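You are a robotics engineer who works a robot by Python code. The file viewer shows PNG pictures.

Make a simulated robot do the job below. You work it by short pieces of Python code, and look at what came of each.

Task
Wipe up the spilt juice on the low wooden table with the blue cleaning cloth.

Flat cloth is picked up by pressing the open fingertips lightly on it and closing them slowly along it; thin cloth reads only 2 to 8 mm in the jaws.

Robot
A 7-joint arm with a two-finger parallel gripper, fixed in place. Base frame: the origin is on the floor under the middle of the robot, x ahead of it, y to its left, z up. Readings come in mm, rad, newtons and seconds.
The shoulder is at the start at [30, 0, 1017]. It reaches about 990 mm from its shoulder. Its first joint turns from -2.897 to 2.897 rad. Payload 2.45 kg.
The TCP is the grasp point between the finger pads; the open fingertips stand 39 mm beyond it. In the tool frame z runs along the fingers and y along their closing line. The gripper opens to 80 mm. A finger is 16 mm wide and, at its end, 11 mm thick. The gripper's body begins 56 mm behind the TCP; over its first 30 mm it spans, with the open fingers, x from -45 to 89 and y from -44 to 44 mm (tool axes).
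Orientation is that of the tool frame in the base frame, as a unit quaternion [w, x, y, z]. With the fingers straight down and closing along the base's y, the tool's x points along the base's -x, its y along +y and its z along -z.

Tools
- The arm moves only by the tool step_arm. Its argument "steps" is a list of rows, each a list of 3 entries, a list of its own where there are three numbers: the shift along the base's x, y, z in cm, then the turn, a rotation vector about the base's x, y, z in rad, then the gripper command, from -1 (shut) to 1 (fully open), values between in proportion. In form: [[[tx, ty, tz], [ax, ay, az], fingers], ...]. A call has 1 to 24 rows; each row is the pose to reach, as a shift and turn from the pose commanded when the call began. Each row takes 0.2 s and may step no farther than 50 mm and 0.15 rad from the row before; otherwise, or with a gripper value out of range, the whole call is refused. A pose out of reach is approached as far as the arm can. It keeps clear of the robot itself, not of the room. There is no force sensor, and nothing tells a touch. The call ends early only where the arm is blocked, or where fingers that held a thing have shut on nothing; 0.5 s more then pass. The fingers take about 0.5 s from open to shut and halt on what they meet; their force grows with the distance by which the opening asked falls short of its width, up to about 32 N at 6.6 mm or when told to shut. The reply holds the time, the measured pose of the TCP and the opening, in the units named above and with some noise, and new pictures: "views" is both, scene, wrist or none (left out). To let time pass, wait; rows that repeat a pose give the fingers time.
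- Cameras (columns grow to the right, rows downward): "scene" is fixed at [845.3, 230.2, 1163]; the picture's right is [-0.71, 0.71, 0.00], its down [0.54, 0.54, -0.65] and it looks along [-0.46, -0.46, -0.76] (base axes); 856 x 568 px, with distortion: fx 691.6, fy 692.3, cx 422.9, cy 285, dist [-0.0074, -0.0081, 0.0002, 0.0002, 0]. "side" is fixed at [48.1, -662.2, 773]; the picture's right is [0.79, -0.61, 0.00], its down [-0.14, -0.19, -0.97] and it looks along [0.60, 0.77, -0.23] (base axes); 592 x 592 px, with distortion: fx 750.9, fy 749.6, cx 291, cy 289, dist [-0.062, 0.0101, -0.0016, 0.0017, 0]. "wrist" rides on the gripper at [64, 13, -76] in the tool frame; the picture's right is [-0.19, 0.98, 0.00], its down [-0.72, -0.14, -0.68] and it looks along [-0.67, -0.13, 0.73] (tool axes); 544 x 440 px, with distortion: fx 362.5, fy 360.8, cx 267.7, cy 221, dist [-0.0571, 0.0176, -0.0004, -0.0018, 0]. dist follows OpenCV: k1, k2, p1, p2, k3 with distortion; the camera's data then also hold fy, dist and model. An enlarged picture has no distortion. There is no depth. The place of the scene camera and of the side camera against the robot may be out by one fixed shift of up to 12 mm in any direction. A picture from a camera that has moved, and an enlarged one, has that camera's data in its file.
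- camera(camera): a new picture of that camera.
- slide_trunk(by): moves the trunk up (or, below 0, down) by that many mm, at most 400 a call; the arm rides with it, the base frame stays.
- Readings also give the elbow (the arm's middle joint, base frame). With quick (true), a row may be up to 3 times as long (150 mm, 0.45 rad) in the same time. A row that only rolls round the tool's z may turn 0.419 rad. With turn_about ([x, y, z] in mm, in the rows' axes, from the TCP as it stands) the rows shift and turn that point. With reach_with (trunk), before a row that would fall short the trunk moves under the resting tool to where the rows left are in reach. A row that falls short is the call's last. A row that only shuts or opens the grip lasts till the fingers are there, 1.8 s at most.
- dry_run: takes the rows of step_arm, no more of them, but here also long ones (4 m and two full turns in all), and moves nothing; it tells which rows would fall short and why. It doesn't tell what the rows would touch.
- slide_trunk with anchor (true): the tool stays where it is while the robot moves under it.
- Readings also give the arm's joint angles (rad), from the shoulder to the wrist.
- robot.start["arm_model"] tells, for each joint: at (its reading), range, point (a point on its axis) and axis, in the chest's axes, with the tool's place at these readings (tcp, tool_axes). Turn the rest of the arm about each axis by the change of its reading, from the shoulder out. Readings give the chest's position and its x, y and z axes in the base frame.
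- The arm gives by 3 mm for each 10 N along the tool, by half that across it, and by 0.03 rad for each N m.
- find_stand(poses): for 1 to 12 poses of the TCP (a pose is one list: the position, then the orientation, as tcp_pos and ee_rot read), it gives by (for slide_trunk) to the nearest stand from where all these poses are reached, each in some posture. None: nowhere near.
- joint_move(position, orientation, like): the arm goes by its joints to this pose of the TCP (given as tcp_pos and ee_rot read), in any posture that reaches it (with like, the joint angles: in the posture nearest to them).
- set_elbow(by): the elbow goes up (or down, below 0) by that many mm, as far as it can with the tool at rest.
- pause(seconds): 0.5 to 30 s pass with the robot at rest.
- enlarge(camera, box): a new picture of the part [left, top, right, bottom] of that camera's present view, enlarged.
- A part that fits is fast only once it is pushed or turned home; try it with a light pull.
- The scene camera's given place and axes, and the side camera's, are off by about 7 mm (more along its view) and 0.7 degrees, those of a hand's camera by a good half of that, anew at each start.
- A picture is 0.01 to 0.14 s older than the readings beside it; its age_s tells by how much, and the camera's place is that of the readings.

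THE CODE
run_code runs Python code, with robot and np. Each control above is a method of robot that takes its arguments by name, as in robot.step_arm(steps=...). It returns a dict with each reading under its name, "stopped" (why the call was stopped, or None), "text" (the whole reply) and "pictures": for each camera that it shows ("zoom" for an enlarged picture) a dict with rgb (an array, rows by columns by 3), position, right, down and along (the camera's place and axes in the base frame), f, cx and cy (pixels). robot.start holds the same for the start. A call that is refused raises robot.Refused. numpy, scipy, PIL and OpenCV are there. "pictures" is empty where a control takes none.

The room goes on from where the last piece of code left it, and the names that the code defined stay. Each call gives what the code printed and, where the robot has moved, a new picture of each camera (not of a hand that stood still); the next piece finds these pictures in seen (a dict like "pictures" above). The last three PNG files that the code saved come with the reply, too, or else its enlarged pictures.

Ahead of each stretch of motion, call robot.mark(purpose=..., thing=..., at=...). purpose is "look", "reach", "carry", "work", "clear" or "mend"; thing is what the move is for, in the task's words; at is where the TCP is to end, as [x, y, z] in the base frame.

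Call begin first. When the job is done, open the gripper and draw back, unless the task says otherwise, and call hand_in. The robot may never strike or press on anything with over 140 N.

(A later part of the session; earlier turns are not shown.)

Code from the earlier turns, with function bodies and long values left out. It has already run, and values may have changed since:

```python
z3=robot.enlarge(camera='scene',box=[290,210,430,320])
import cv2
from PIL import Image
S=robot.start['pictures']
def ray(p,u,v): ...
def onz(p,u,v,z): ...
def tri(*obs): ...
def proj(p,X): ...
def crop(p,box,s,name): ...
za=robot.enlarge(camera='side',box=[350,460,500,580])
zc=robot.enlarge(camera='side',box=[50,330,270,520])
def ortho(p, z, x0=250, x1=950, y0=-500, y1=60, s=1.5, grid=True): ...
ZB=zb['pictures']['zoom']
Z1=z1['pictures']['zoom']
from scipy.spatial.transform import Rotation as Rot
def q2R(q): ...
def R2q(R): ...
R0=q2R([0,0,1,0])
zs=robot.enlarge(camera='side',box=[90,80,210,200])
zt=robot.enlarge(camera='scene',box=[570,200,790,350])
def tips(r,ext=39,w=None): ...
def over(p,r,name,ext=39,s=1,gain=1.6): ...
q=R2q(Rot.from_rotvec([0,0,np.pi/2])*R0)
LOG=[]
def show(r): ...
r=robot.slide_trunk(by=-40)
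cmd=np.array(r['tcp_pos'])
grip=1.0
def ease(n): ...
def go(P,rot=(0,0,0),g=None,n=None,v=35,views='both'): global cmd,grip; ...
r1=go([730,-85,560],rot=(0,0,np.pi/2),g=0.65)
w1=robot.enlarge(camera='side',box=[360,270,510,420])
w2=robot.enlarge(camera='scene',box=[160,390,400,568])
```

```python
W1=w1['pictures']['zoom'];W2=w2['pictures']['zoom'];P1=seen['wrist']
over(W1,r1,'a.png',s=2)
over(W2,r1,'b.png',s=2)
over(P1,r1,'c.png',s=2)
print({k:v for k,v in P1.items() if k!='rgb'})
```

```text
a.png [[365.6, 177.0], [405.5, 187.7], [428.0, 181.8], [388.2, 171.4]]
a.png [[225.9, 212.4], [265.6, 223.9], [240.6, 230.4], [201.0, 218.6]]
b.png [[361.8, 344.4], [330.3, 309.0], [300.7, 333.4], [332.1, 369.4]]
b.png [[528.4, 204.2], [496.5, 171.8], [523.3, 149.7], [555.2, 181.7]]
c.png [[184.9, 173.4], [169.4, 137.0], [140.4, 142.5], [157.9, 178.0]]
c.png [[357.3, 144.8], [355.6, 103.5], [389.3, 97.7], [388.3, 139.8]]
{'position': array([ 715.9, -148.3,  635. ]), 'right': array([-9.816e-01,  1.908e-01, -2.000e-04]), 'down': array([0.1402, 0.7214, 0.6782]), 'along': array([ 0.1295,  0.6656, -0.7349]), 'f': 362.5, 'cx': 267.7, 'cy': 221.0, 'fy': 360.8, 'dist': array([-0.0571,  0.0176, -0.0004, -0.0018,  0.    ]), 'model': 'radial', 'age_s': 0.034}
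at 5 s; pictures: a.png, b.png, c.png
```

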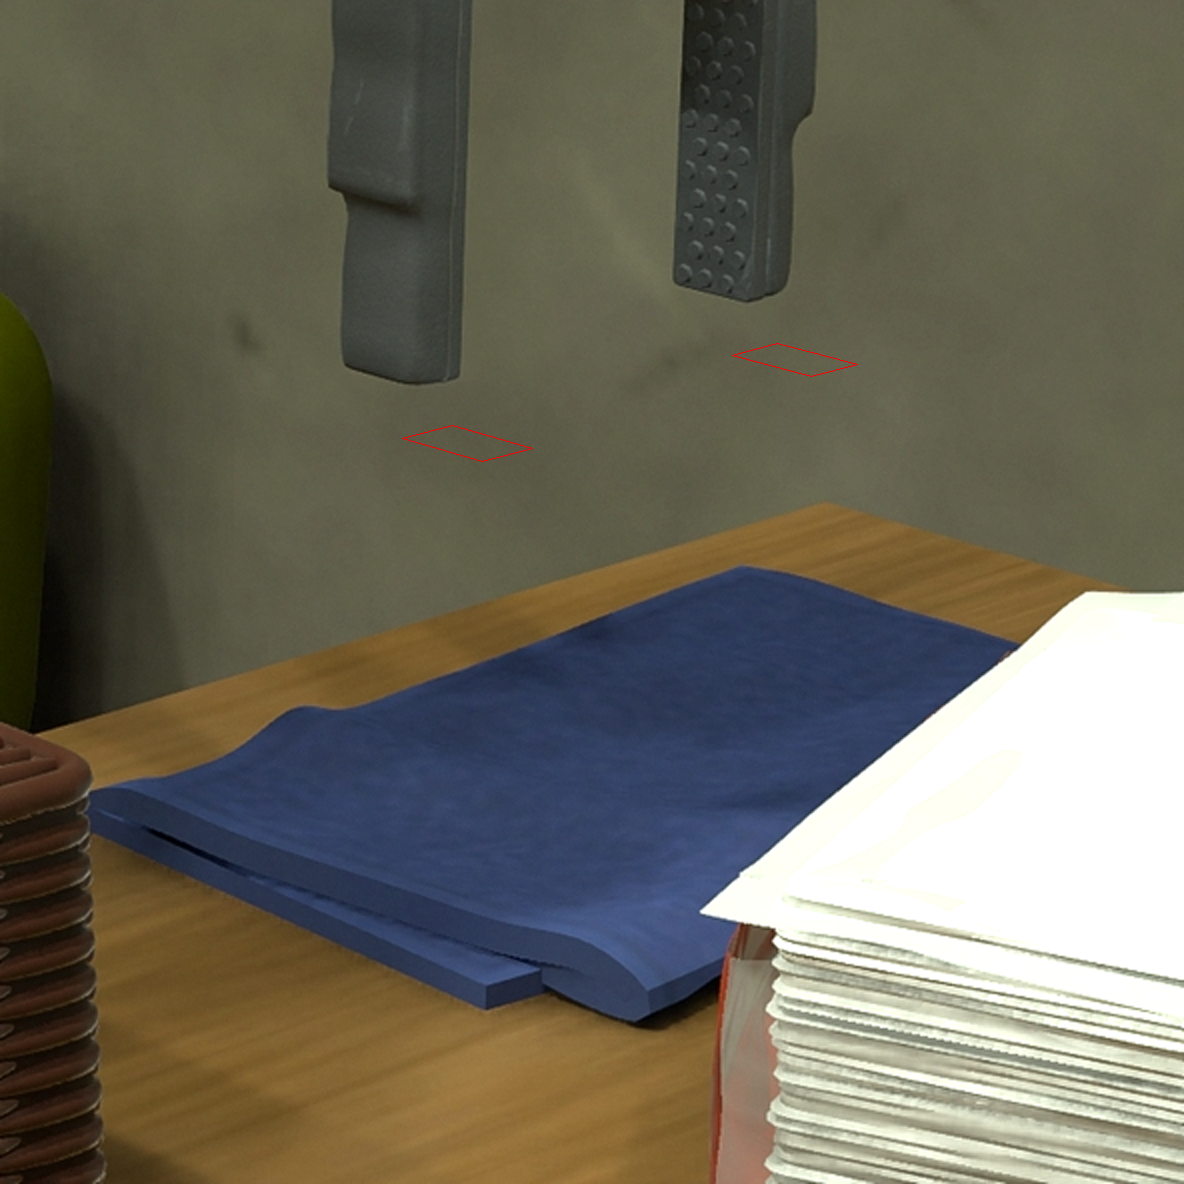

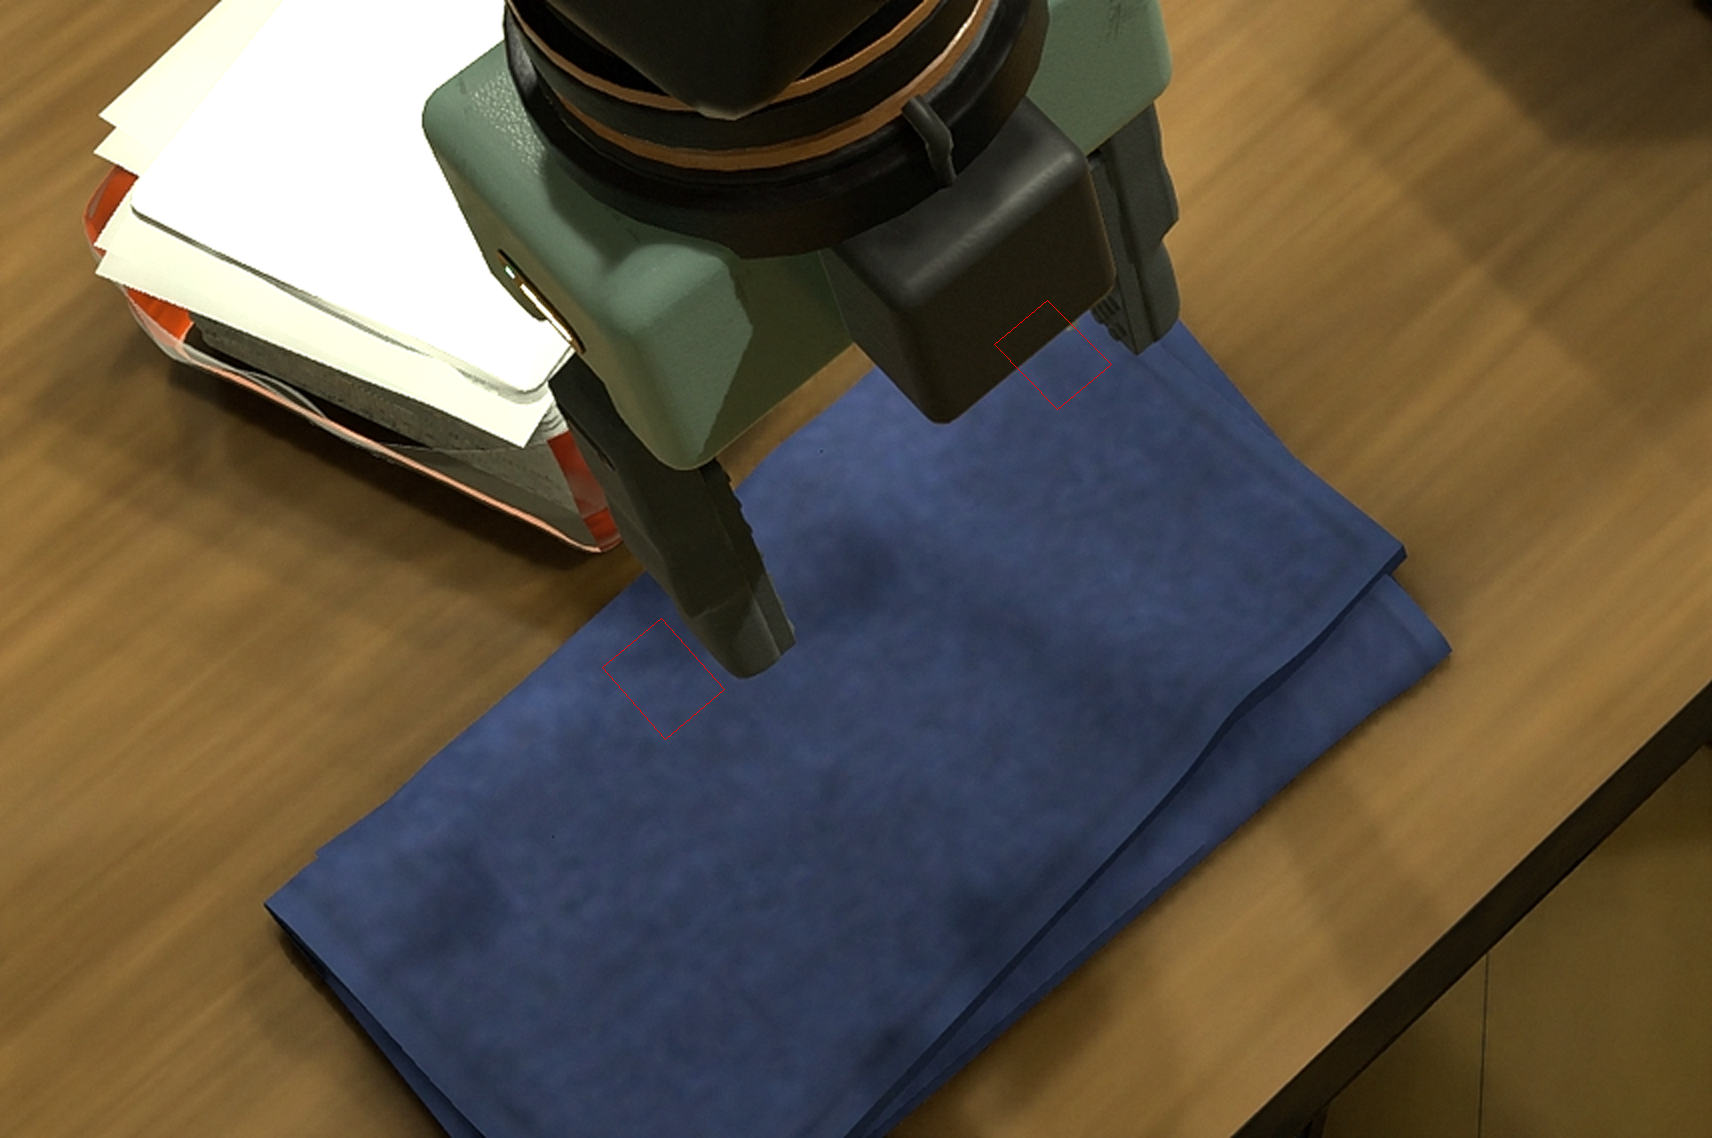

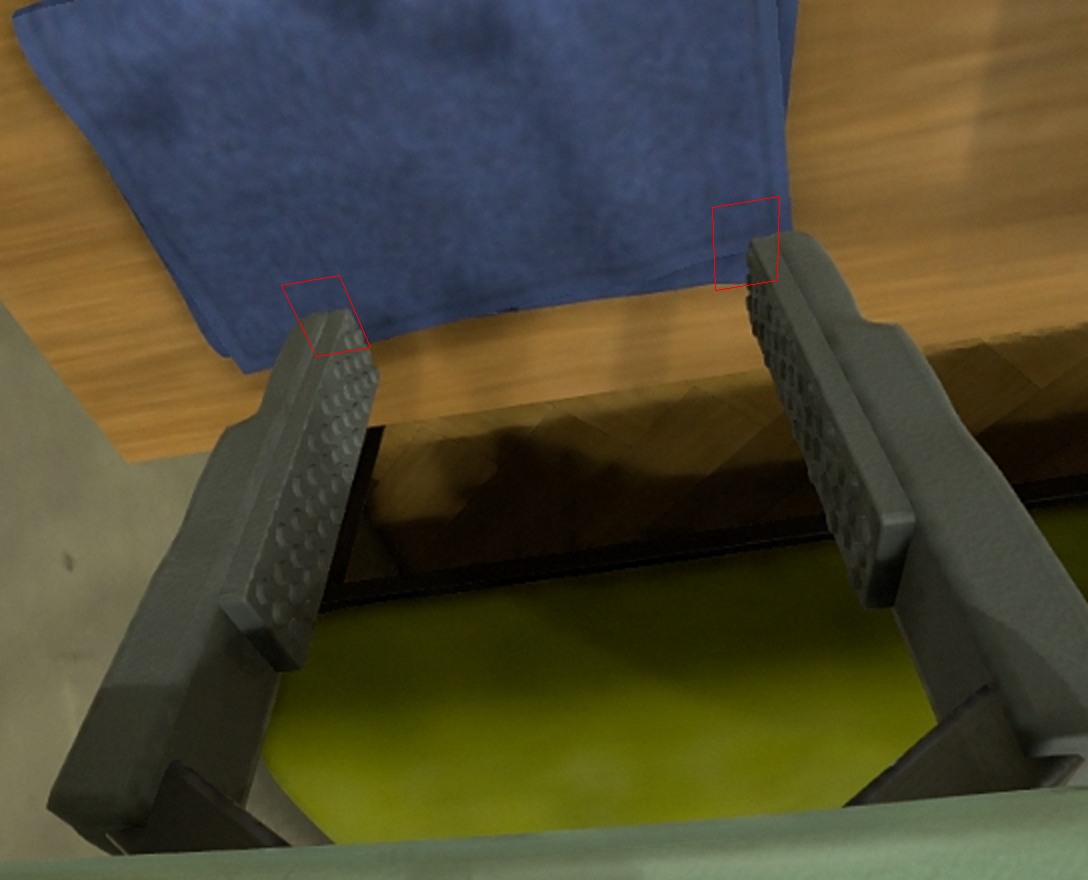

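```python
def intool(p,r,U,V,x=7.5):
    o,d=ray(p,(U+.5)/2-.5,(V+.5)/2-.5)
    R=q2R(r['ee_rot']);o=R.inv().apply(o-np.array(r['tcp_pos']));d=R.inv().apply(d)
    return o+d*(x-o[0])/d[0]
A=[(313,304),(196,572),(175,573),(791,220),(946,475),(972,472)]
B=[(349,310),(244,600),(221,600),(750,241),(886,520),(914,517)]
for a,b in zip(A,B):
    pa=intool(S['wrist'],robot.start,*a);pb=intool(P1,r1,*b)
    print(pa.round(1),pb.round(1),(pb-pa).round(2))
e1=robot.enlarge(camera='wrist',box=[0,0,200,160])
e2=robot.enlarge(camera='wrist',box=[30,120,210,260])
e3=robot.enlarge(camera='wrist',box=[290,0,490,200])
E1,E2,E3=[e['pictures']['zoom'] for e in (e1,e2,e3)]
```

```text
[  7.5 -39.8  33.6] [  7.5 -28.4  27. ] [ 0.   11.46 -6.66]
[  7.5 -40.4 -24.2] [  7.5 -29.  -29.7] [ 0.   11.43 -5.48]
[  7.5 -43.2 -24. ] [  7.5 -31.8 -29.4] [ 0.   11.45 -5.35]
[ 7.5 41.9 34.3] [ 7.5 36.1 26.9] [ 0.   -5.83 -7.45]
[  7.5  43.  -23.7] [  7.5  36.7 -29.5] [-0.   -6.26 -5.81]
[  7.5  45.6 -23.8] [  7.5  39.3 -29.6] [ 0.   -6.26 -5.83]
at 5 s; pictures: 041_zoom.png, 042_zoom.png, 043_zoom.png
```

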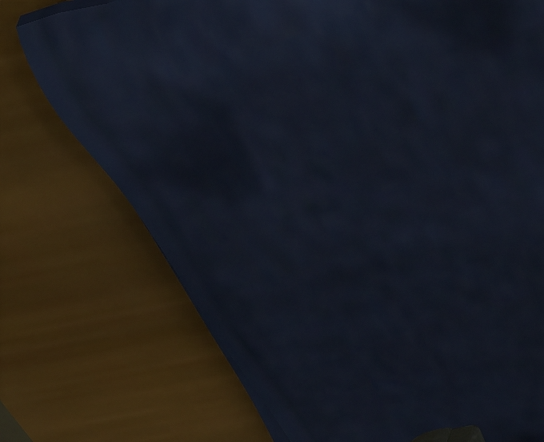

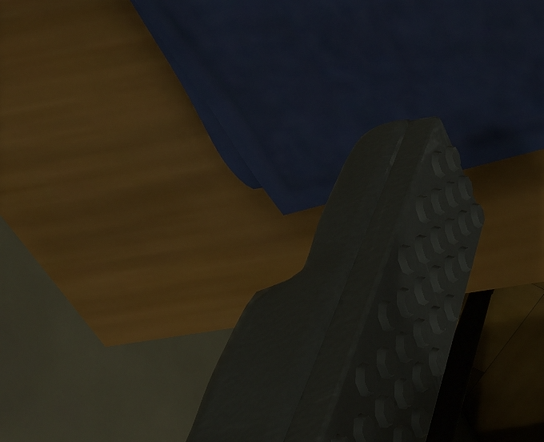

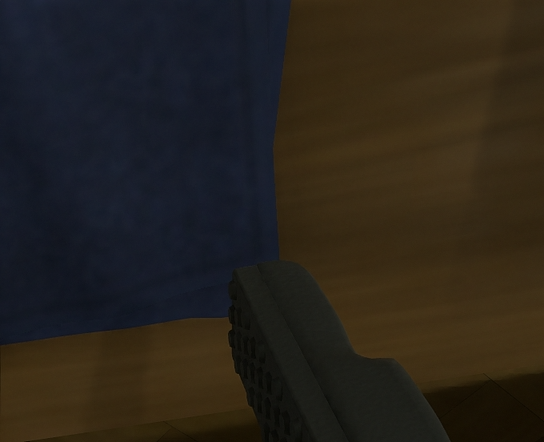

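```python
for a,b in zip(A,B):
    pa=intool(S['wrist'],robot.start,*a);pb=intool(S['wrist'],robot.start,*b)
    print(pa.round(1),pb.round(1),(pb-pa).round(2))
def mount(p,r):
    R=q2R(r['ee_rot']).inv()
    return R.apply(p['position']-np.array(r['tcp_pos'])).round(1),R.apply(p['along']).round(3),R.apply(p['right']).round(3)
print(mount(S['wrist'],robot.start));print(mount(r1['pictures']['wrist'],r1));print(mount(P1,r1))
for i in range(4):
    c=robot.camera(camera='wrist'); print(c['text'][:200], c['pictures']['wrist']['position'])
print(E1['position'],r1['pictures']['wrist']['position'])
```

```text
[  7.5 -39.8  33.6] [  7.5 -32.3  29.4] [ 0.    7.56 -4.23]
[  7.5 -40.4 -24.2] [  7.5 -32.7 -29.1] [ 0.    7.69 -4.85]
[  7.5 -43.2 -24. ] [  7.5 -35.6 -28.7] [ 0.    7.61 -4.72]
[ 7.5 41.9 34.3] [ 7.5 34.3 29.8] [ 0.   -7.56 -4.57]
[  7.5  43.  -23.7] [  7.5  35.3 -28.5] [ 0.   -7.67 -4.8 ]
[  7.5  45.6 -23.8] [  7.5  38.  -28.6] [ 0.   -7.57 -4.81]
(array([ 66.8,  11.9, -75. ]), array([-0.669, -0.134,  0.731]), array([-0.192,  0.981,  0.004]))
(array([ 64.7,  14. , -74.3]), array([-0.667, -0.131,  0.733]), array([-0.194,  0.981, -0.   ]))
(array([ 64.7,  14. , -74.3]), array([-0.667, -0.131,  0.733]), array([-0.194,  0.981, -0.   ]))
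taken [ 715.9 -148.3  635. ]
taken [ 715.9 -148.3  635. ]
taken [ 715.9 -148.3  635. ]
taken [ 715.9 -148.3  635. ]
[ 715.9 -148.3  635. ] [ 715.9 -148.3  635. ]
at 5 s; pictures: none, as the robot has not moved
```

```python
from scipy.optimize import least_squares
SL=0.627
def ext(w): return 39-SL*(80-w)/2
ZS=zs['pictures']['zoom'];ZT=zt['pictures']['zoom'];ZC=zc['pictures']['zoom'];Z3=z3['pictures']['zoom'];ZA=za['pictures']['zoom']
poses=[(np.array([457.8,101,737.5]),q2R([0,0.0005,1,0.001]),80.2),(np.array([728.8,-84.7,559.8]),q2R([0.0005,0.7075,-0.7067,0.0005]),64.9)]
h=lambda U,V:((U+.5)/2-.5,(V+.5)/2-.5)
m_al=np.array([-0.668,-0.1325,0.732]);m_r=np.array([-0.193,0.981,0.001]);m_d=np.cross(m_al,m_r)
def cam(p,kind,x,pose=None):
    p=dict(p)
    if kind=='wrist':
        t,R,_=poses[pose] if isinstance(pose,int) else pose
        dR=Rot.from_rotvec(x[15:18])
        p['position']=t+R.apply(np.array([64,13,-76.])+x[12:15])
        for k,v in (('along',m_al),('right',m_r),('down',m_d)): p[k]=R.apply(dR.apply(v))
    else:
        i=0 if kind=='scene' else 6
        dR=Rot.from_rotvec(x[i+3:i+6]);p['position']=p['position']+x[i:i+3]
        for k in ('along','right','down'): p[k]=dR.apply(p[k])
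    return p
# finger obs: pic,kind,pose,side,xsign,rear,uv
FO=[(ZS,'side',0,1,1,0,h(376,879)),(ZS,'side',0,1,-1,0,h(495,873)),(ZS,'side',0,1,1,1,h(347,365)),(ZS,'side',0,1,-1,1,h(463,363)),(ZS,'side',0,-1,1,0,h(712,922)),
(W1,'side',1,-1,-1,0,h(673,283)),(W1,'side',1,-1,1,0,h(750,302)),(W1,'side',1,1,1,0,h(460,376)),
(ZT,'scene',0,-1,-1,0,(135,314)),(ZT,'scene',0,1,-1,0,(447,516)),(W2,'scene',1,-1,-1,0,h(795,643)),(W2,'scene',1,1,-1,0,h(1137,355))]
for k,(pp,L,far) in enumerate(((S['wrist'],A,(345,368)),(P1,B,(379,375)))):
    FO+=[(pp,'wrist',k,-1,1,0,h(*L[0])),(pp,'wrist',k,-1,1,1,h(*L[1])),(pp,'wrist',k,1,1,0,h(*L[3])),(pp,'wrist',k,1,1,1,h(*L[4])),(pp,'wrist',k,-1,-1,0,h(*far))]
PT={'tn':([290,0,450],[(ZT,'scene',0,(135,446)),(ZC,'side',0,(57,360))]),
'tf':([890,0,450],[(ZB,'wrist',0,(463,379)),(W1,'side',1,h(826,502)),(E2,'wrist',1,(106,346))]),
'sp':([467,-295,450],[(Z3,'scene',0,(372,300)),(S['side'],'side',0,(423,518))]),
'c1':([830,-130,460],[(Z1,'scene',0,(133,451)),(E1,'wrist',1,(18,25)),(ZB,'wrist',0,(190,359))]),
'c2':([656,-120,455],[(Z1,'scene',0,(568,136)),(W1,'side',1,h(487,986))]),
'c3':([667,-140,455],[(Z1,'scene',0,(510,118)),(W1,'side',1,h(650,990))]),
'c4':([825,-35,460],[(ZB,'wrist',0,(363,330)),(W1,'side',1,h(742,567)),(E2,'wrist',1,(284,214))]),
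'c5':([665,-25,455],[(ZB,'wrist',0,(275,83)),(Z1,'scene',0,(725,324))]),
'c6':([660,-40,460],[(ZB,'wrist',0,(231,94)),(Z1,'scene',0,(702,273))])}
names=list(PT)
def res(x,verbose=False):
    out=[]
    for p,kind,k,s,xs,rear,uv in FO:
        t,R,w=poses[k];X=t+R.apply([xs*7.5,s*(w/2+0.7),ext(w)-0.3-rear*x[18]])
        c=cam(p,kind,x,k);dist=np.linalg.norm(X-c['position'])
        e=(proj(c,X)[0]-uv)*dist/c['f']; out+=list(e/(0.4 if kind=='wrist' else 0.9))
        if verbose: print(kind,k,e.round(1))
    for i,n in enumerate(names):
        X=x[20+3*i:23+3*i]
        for p,kind,k,uv in PT[n][1]:
            c=cam(p,kind,x,k);dist=np.linalg.norm(X-c['position'])
            e=(proj(c,X)[0]-uv)*dist/c['f']; out+=list(e/1.1)
            if verbose: print(n,X.round(1),kind,k,e.round(1))
        if n in('tn','tf','sp'): out.append((X[2]-x[19])/0.3)
    sig=np.array([8]*3+[0.01]*3+[8]*3+[0.01]*3+[3]*3+[0.006]*3)
    return np.r_[out,x[:18]/sig]
x0=np.r_[np.zeros(18),58,450,np.concatenate([PT[n][0] for n in names])]
sol=least_squares(res,x0,x_scale='jac');X_=sol.x;res(X_,True)
print(X_[:20].round(3), 'sd table',np.sqrt(np.linalg.inv(sol.jac.T@sol.jac)[19,19]))
TZ=X_[19]
Image.fromarray(ortho(cam(S['scene'],'scene',X_),TZ)).save('o_scene.png')
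Image.fromarray(ortho(cam(S['side'],'side',X_),TZ)).save('o_side.png')
```

```text
side 0 [ 0.1 -0.2]
side 0 [-0.5 -0.4]
side 0 [0.  0.2]
side 0 [0.1 0.2]
side 0 [0.1 0.3]
side 1 [ 0.3 -0. ]
side 1 [-0.  0.]
side 1 [0.2 0.3]
scene 0 [0.1 0.3]
scene 0 [-0.  -0.1]
scene 1 [ 0.5 -0.5]
scene 1 [-0.3  0.1]
wrist 0 [ 0.1 -0.4]
wrist 0 [0.  0.1]
wrist 0 [ 0.1 -0.5]
wrist 0 [-0.2  0.1]
wrist 0 [-0.   0.3]
wrist 1 [ 0.1 -0.2]
wrist 1 [0.1 0. ]
wrist 1 [ 0.1 -0.3]
wrist 1 [-0.3  0.2]
wrist 1 [0.1 0.6]
tn [301.4   1.3 443.5] scene 0 [-0.1 -0.1]
tn [301.4   1.3 443.5] side 0 [-0.1 -0.3]
tf [899.1  -2.  443.6] wrist 0 [0.6 0.6]
tf [899.1  -2.  443.6] side 1 [0.1 0.5]
tf [899.1  -2.  443.6] wrist 1 [ 0.3 -0.6]
sp [ 476.2 -300.7  443.5] scene 0 [ 0.4 -0.1]
sp [ 476.2 -300.7  443.5] side 0 [ 0.4 -0.3]
c1 [ 840.2 -138.2  451.5] scene 0 [-0.1  0.5]
c1 [ 840.2 -138.2  451.5] wrist 1 [-0.2  0.9]
c1 [ 840.2 -138.2  451.5] wrist 0 [-1.6 -0.7]
c2 [ 666.  -127.7  447.6] scene 0 [-0.1 -0. ]
c2 [ 666.  -127.7  447.6] side 1 [-0.1  0. ]
c3 [ 677.2 -147.5  450.2] scene 0 [-0.9 -0.1]
c3 [ 677.2 -147.5  450.2] side 1 [-0.9  0.2]
c4 [830.1 -38.8 455.7] wrist 0 [ 0.5 -0.2]
c4 [830.1 -38.8 455.7] side 1 [ 0.2 -0.7]
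c4 [830.1 -38.8 455.7] wrist 1 [ 0.2 -0.7]
c5 [673.4 -35.2 445.9] wrist 0 [-0.3  0.1]
c5 [673.4 -35.2 445.9] scene 0 [0.2 0.2]
c6 [668.8 -51.2 454.6] wrist 0 [-0.1  0. ]
c6 [668.8 -51.2 454.6] scene 0 [0.1 0.1]
[ 5.71600e+00 -4.49000e-01 -1.40100e+00 -7.00000e-03 -9.00000e-03
  2.00000e-03  7.54200e+00  1.98800e+00 -1.81800e+00 -1.00000e-03
  8.00000e-03 -9.00000e-03  1.10600e+00 -2.37000e+00  5.13800e+00
 -0.00000e+00  1.10000e-02  3.00000e-03  5.90080e+01  4.43499e+02] sd table 0.9223358049854624
at 5 s; pictures: o_scene.png, o_side.png
```

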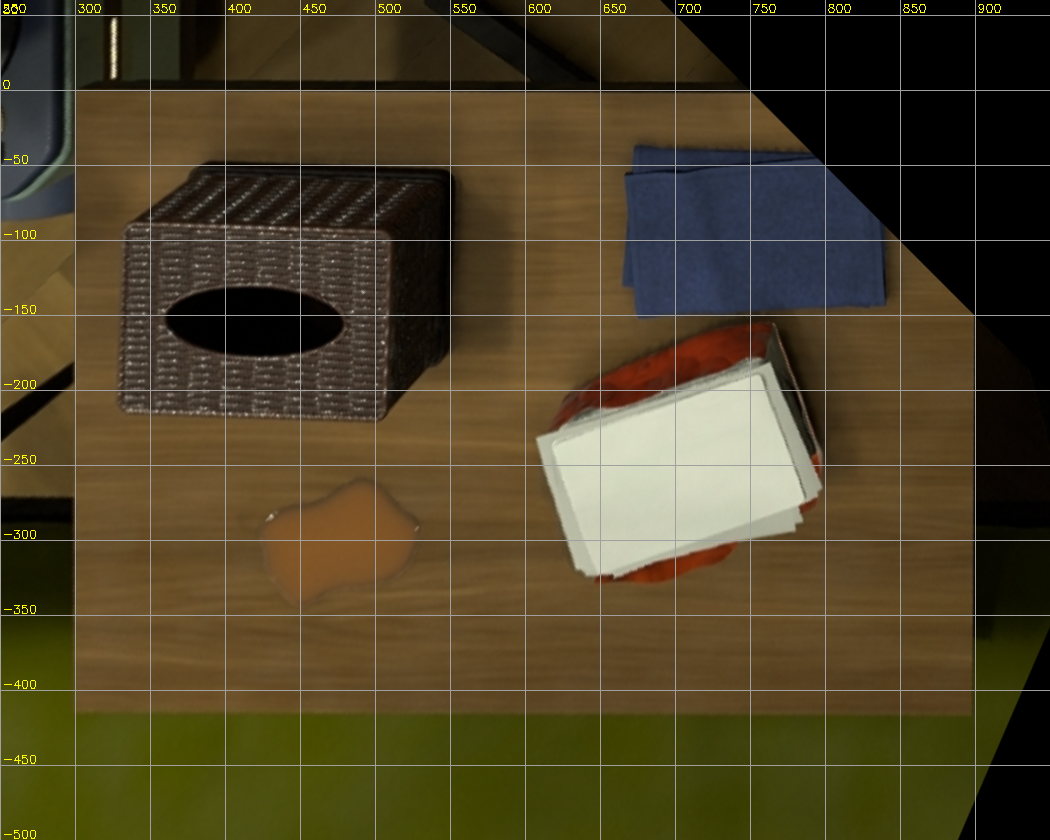

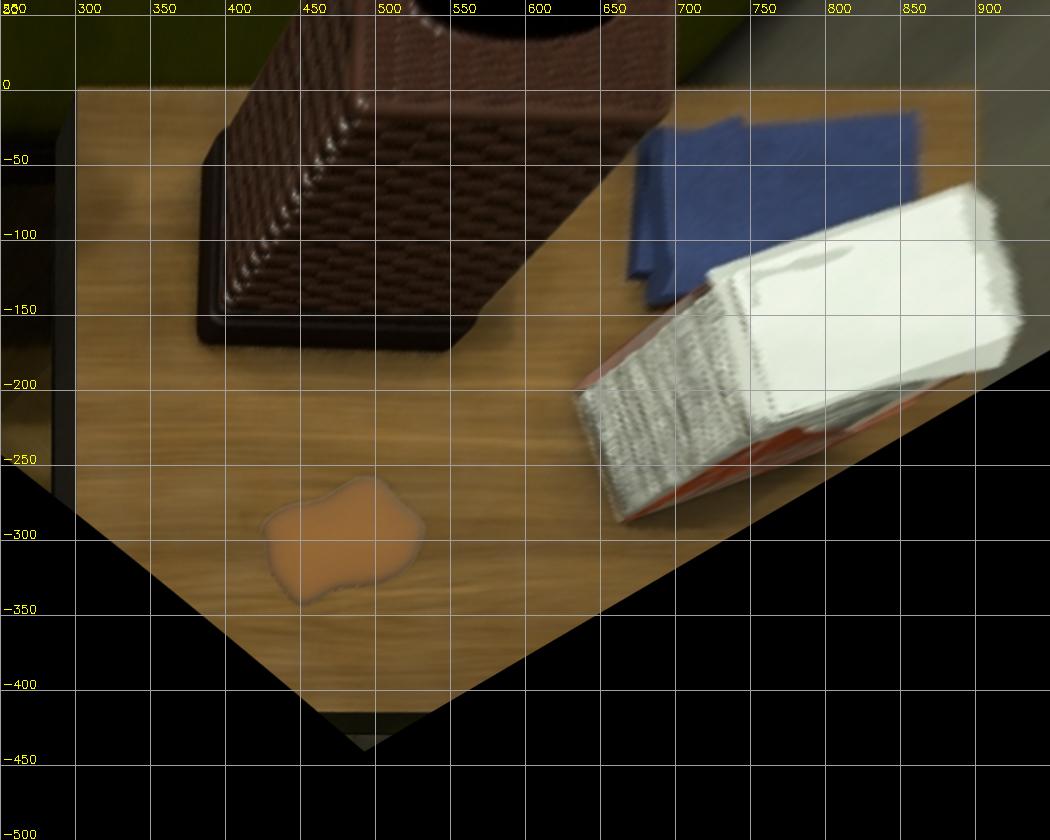

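```python
print(robot.dry_run(steps=[[[0.4,-0.5,-7.8],[0,0,0],0.65],[[0.4,-0.5,-10.0],[0,0,0],0.65]])['text'])
robot.mark(purpose='reach',thing='blue cleaning cloth',at=[733,-90,482])
r2=go([734,-90,482],n=7)
w1=robot.enlarge(camera='side',box=[360,290,510,420])
w2=robot.enlarge(camera='scene',box=[160,390,400,568])
print(r2['pictures']['wrist']['position'])
```

```text
every row is in reach
{'stopped': None, 'time': 6.9, 'tcp_pos': [731.4, -90.9, 485.2], 'ee_rot': [0.001, 0.708, -0.706, 0.001], 'gripper_width': 64.9, 'joint angles': [0.244, 1.665, 0.36, 0.658, -0.48, 0.871, -1.531], 'trunk travel left (down, up)': [-5.0, 535.0]}
[ 717.6 -155.7  560.5]
at 7 s; pictures: scene, wrist, side, 050_zoom.png, 051_zoom.png
```

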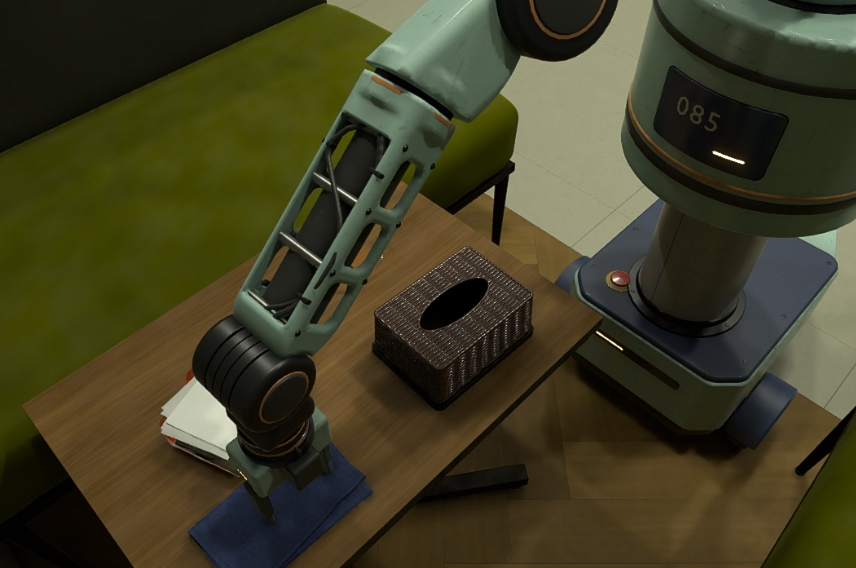

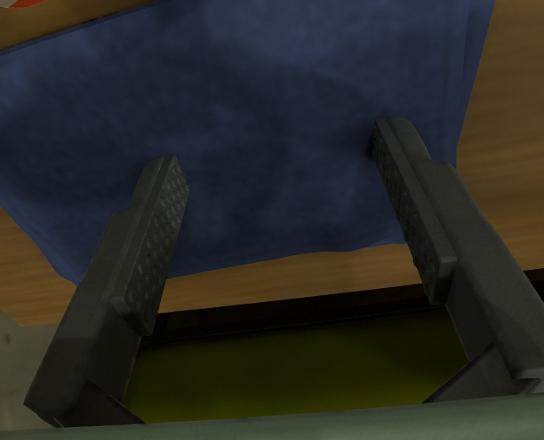

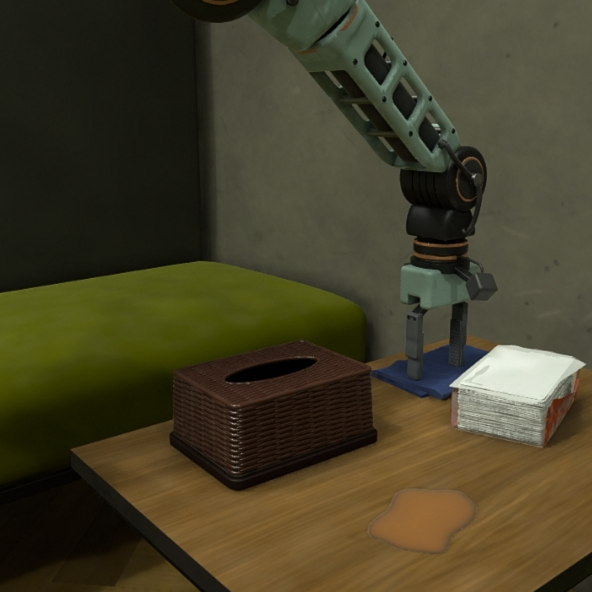

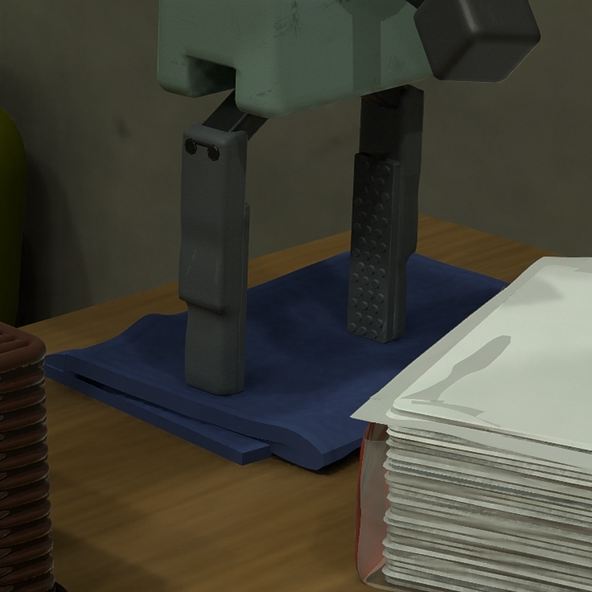

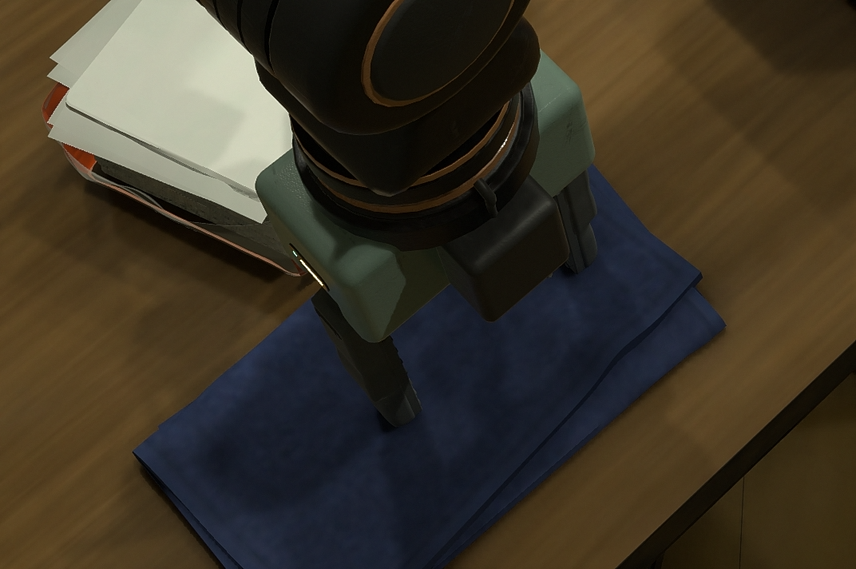

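```python
robot.mark(purpose='reach',thing='blue cleaning cloth',at=[733,-90,467])
ws=list(range(62,13,-4))
rows=[];prev=66
for w in ws:
    rows.append([[0,0,-SL*(66-prev)/2/10],[0,0,0],w/40-1]);prev=w
dz=-SL*(66-16)/2
rows.append([[0,0,dz/10],[0,0,0],-1])
rows.append([[0,0,dz/10],[0,0,0],-1])
r3=robot.step_arm(steps=rows,views='both');show(r3);cmd=cmd+[0,0,dz];grip=-1;print(cmd)
w1=robot.enlarge(camera='side',box=[360,290,510,420])
w2=robot.enlarge(camera='scene',box=[160,390,400,568])
```

```text
{'stopped': None, 'time': 15.7, 'tcp_pos': [733.6, -91.6, 467.7], 'ee_rot': [0.001, 0.708, -0.706, 0.001], 'gripper_width': 7.6, 'joint angles': [0.232, 1.73, 0.368, 0.559, -0.471, 0.901, -1.559], 'trunk travel left (down, up)': [-5.0, 535.0]}
[734.    -90.    466.325]
at 16 s; pictures: scene, wrist, side, 054_zoom.png, 055_zoom.png
```

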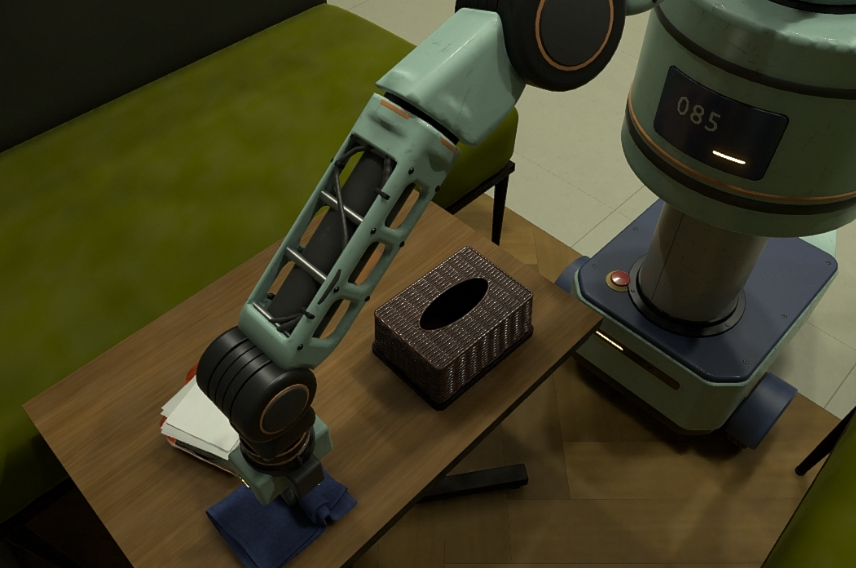

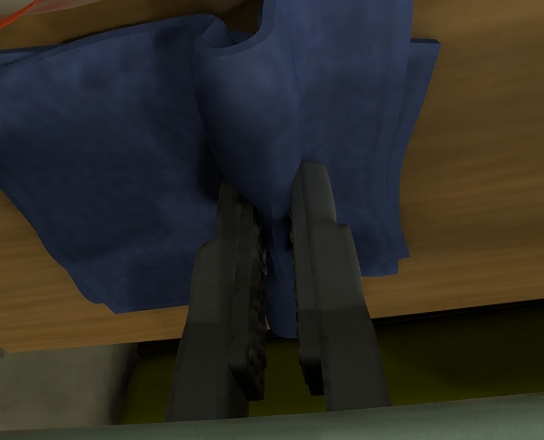

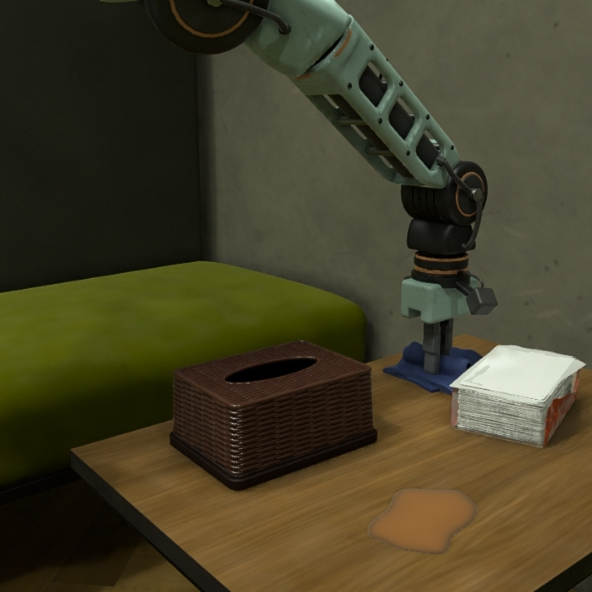

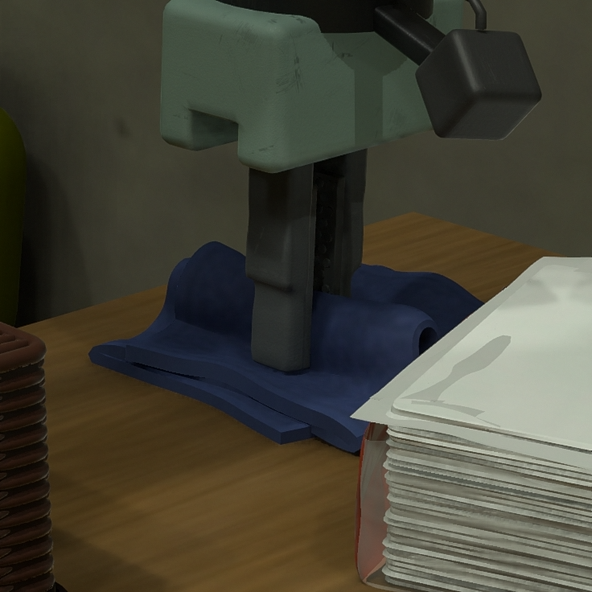

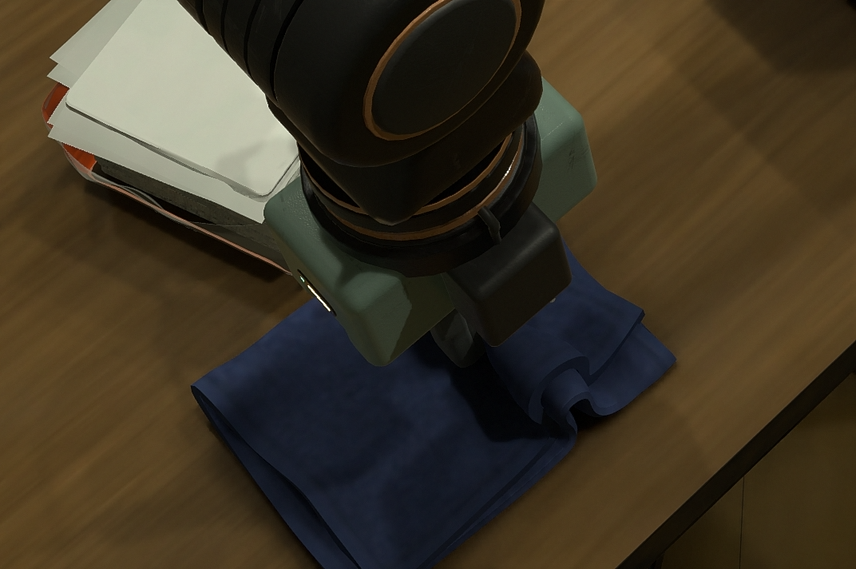

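```python
from scipy.interpolate import PchipInterpolator
def path(pts,n,rot=(0,0,0),views='both',lin=False):
    global cmd
    P=np.vstack([cmd]+[np.array(p,float) for p in pts]);s=np.r_[0,np.cumsum(np.linalg.norm(np.diff(P,axis=0),axis=1))]
    f=PchipInterpolator(s/s[-1],P)
    T=np.arange(1,n+1)/n if lin else ease(n)
    rows=[[((f(t)-cmd)/10).tolist(),(np.array(rot,float)*t).tolist(),float(grip)] for t in T]
    r=robot.step_arm(steps=rows,views=views);cmd=P[-1].copy();show(r);LOG.append(r);return r
robot.mark(purpose='carry',thing='blue cleaning cloth',at=[700,-105,630])
r4=path([[732,-88,540],[700,-105,630]],9)
w1=robot.enlarge(camera='side',box=[330,190,520,380])
```

```text
{'stopped': None, 'time': 18.0, 'tcp_pos': [697.8, -107.2, 630.5], 'ee_rot': [0.0, 0.708, -0.706, 0.001], 'gripper_width': 7.6, 'joint angles': [0.346, 1.241, 0.346, 1.185, -0.469, 0.791, -1.461], 'trunk travel left (down, up)': [-5.0, 535.0]}
at 18 s; pictures: scene, wrist, side, 058_zoom.png
```

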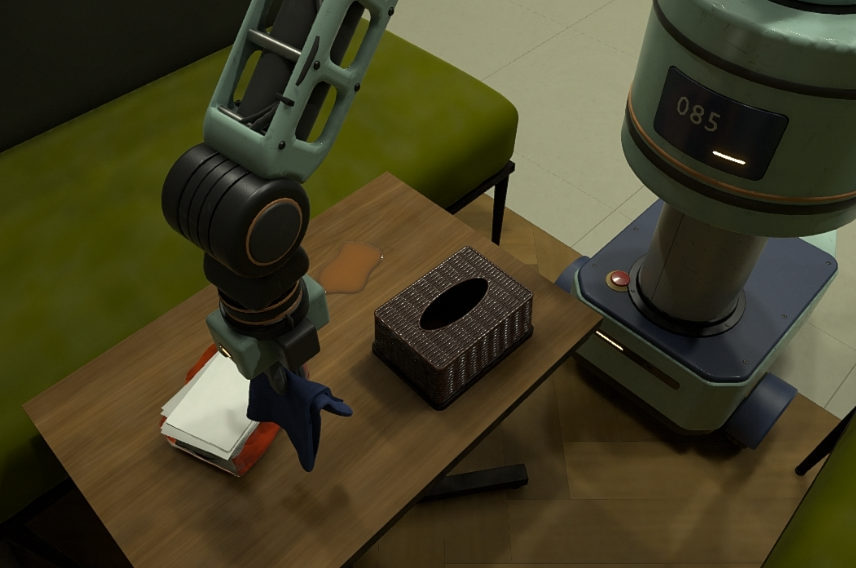

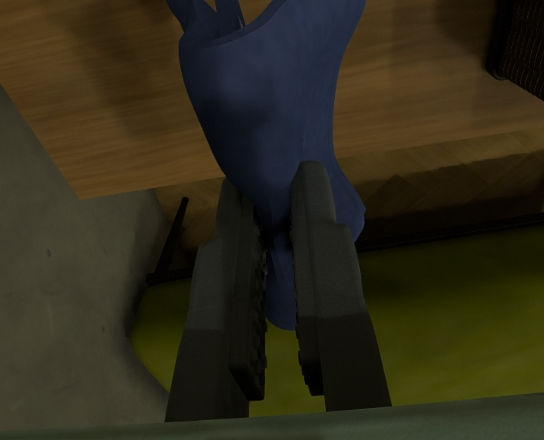

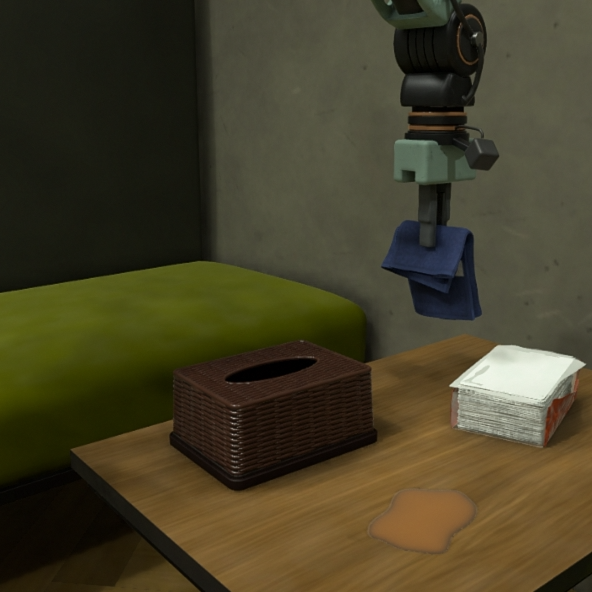

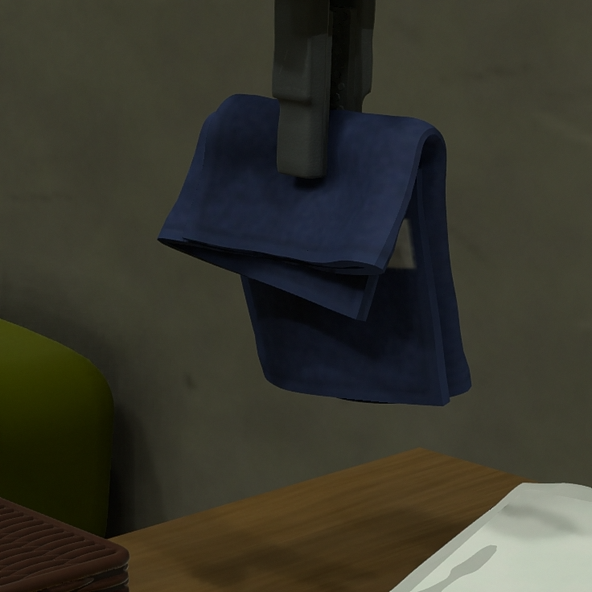

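```python
robot.mark(purpose='carry',thing='blue cleaning cloth',at=[530,-299,472])
r5=path([[632,-212,630],[586,-289,592],[578,-299,540],[553,-299,498],[532,-299,472]],18)
w1=robot.enlarge(camera='side',box=[330,400,570,590])
w2=robot.enlarge(camera='scene',box=[230,200,430,350])
```

```text
{'stopped': None, 'time': 22.2, 'tcp_pos': [529.4, -299.3, 472.5], 'ee_rot': [-0.001, -0.706, 0.708, -0.002], 'gripper_width': 7.6, 'joint angles': [0.7, 1.414, 0.234, 1.365, -0.581, 0.431, -1.691], 'trunk travel left (down, up)': [-5.0, 535.0]}
at 22 s; pictures: scene, wrist, side, 061_zoom.png, 062_zoom.png
```

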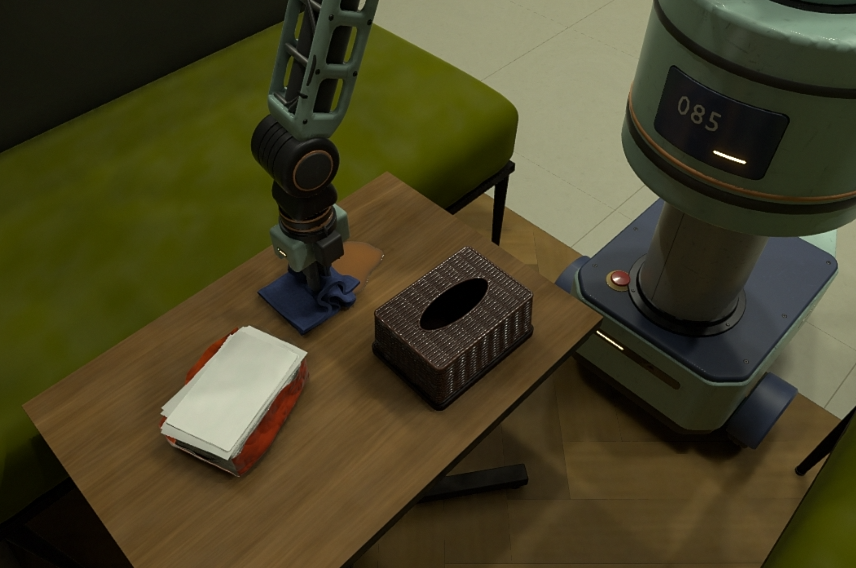

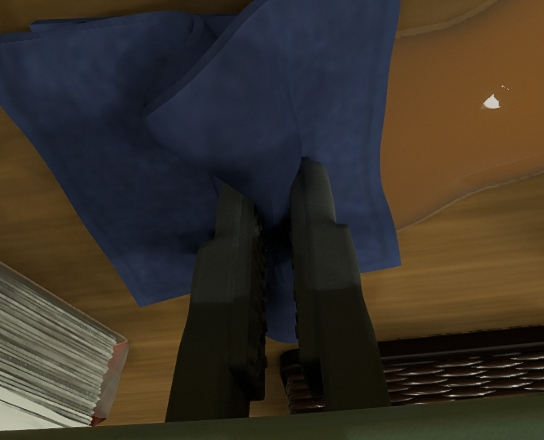

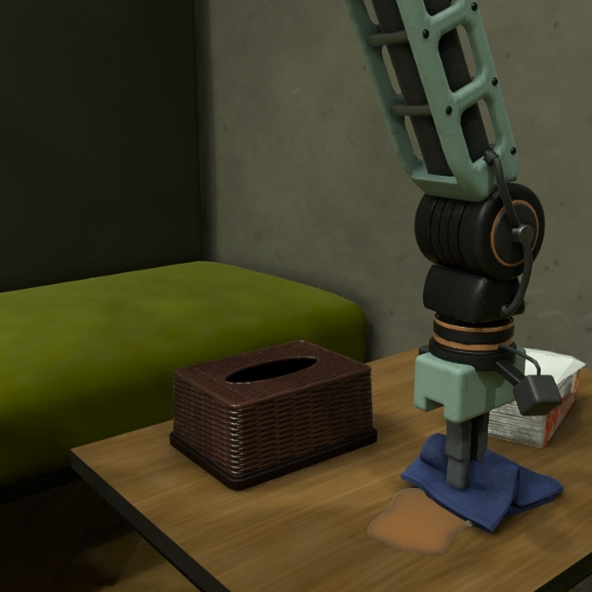

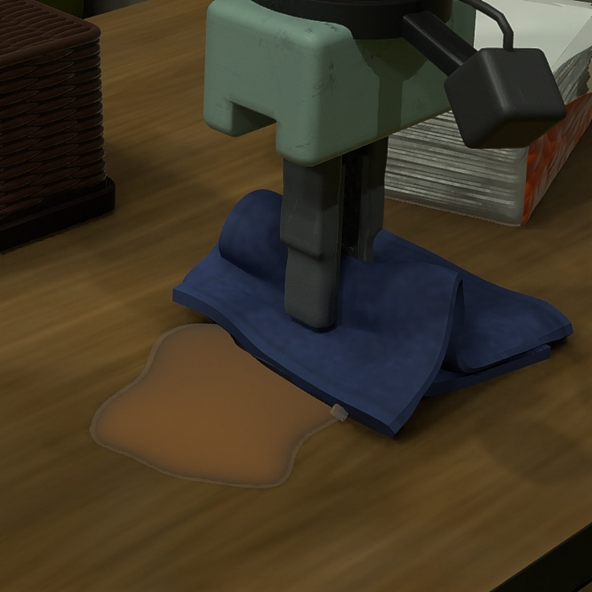

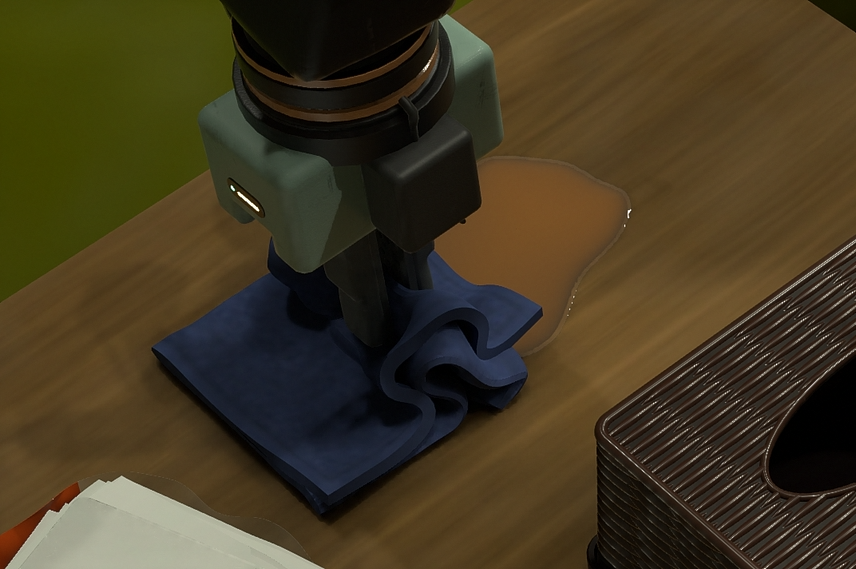

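```python
robot.mark(purpose='work',thing='spilt juice',at=[372,-302,468])
r6=path([[520,-299,468],[460,-300,468],[374,-303,468]],22)
w1=robot.enlarge(camera='side',box=[260,410,520,592])
w2=robot.enlarge(camera='scene',box=[280,180,460,320])
```

```text
{'stopped': None, 'time': 27.1, 'tcp_pos': [374.1, -304.7, 471.0], 'ee_rot': [0.001, -0.706, 0.708, -0.003], 'gripper_width': 7.6, 'joint angles': [0.757, 1.302, 0.035, 1.794, -0.668, 0.049, -1.649], 'trunk travel left (down, up)': [-5.0, 535.0]}
at 27 s; pictures: scene, wrist, side, 065_zoom.png, 066_zoom.png
```

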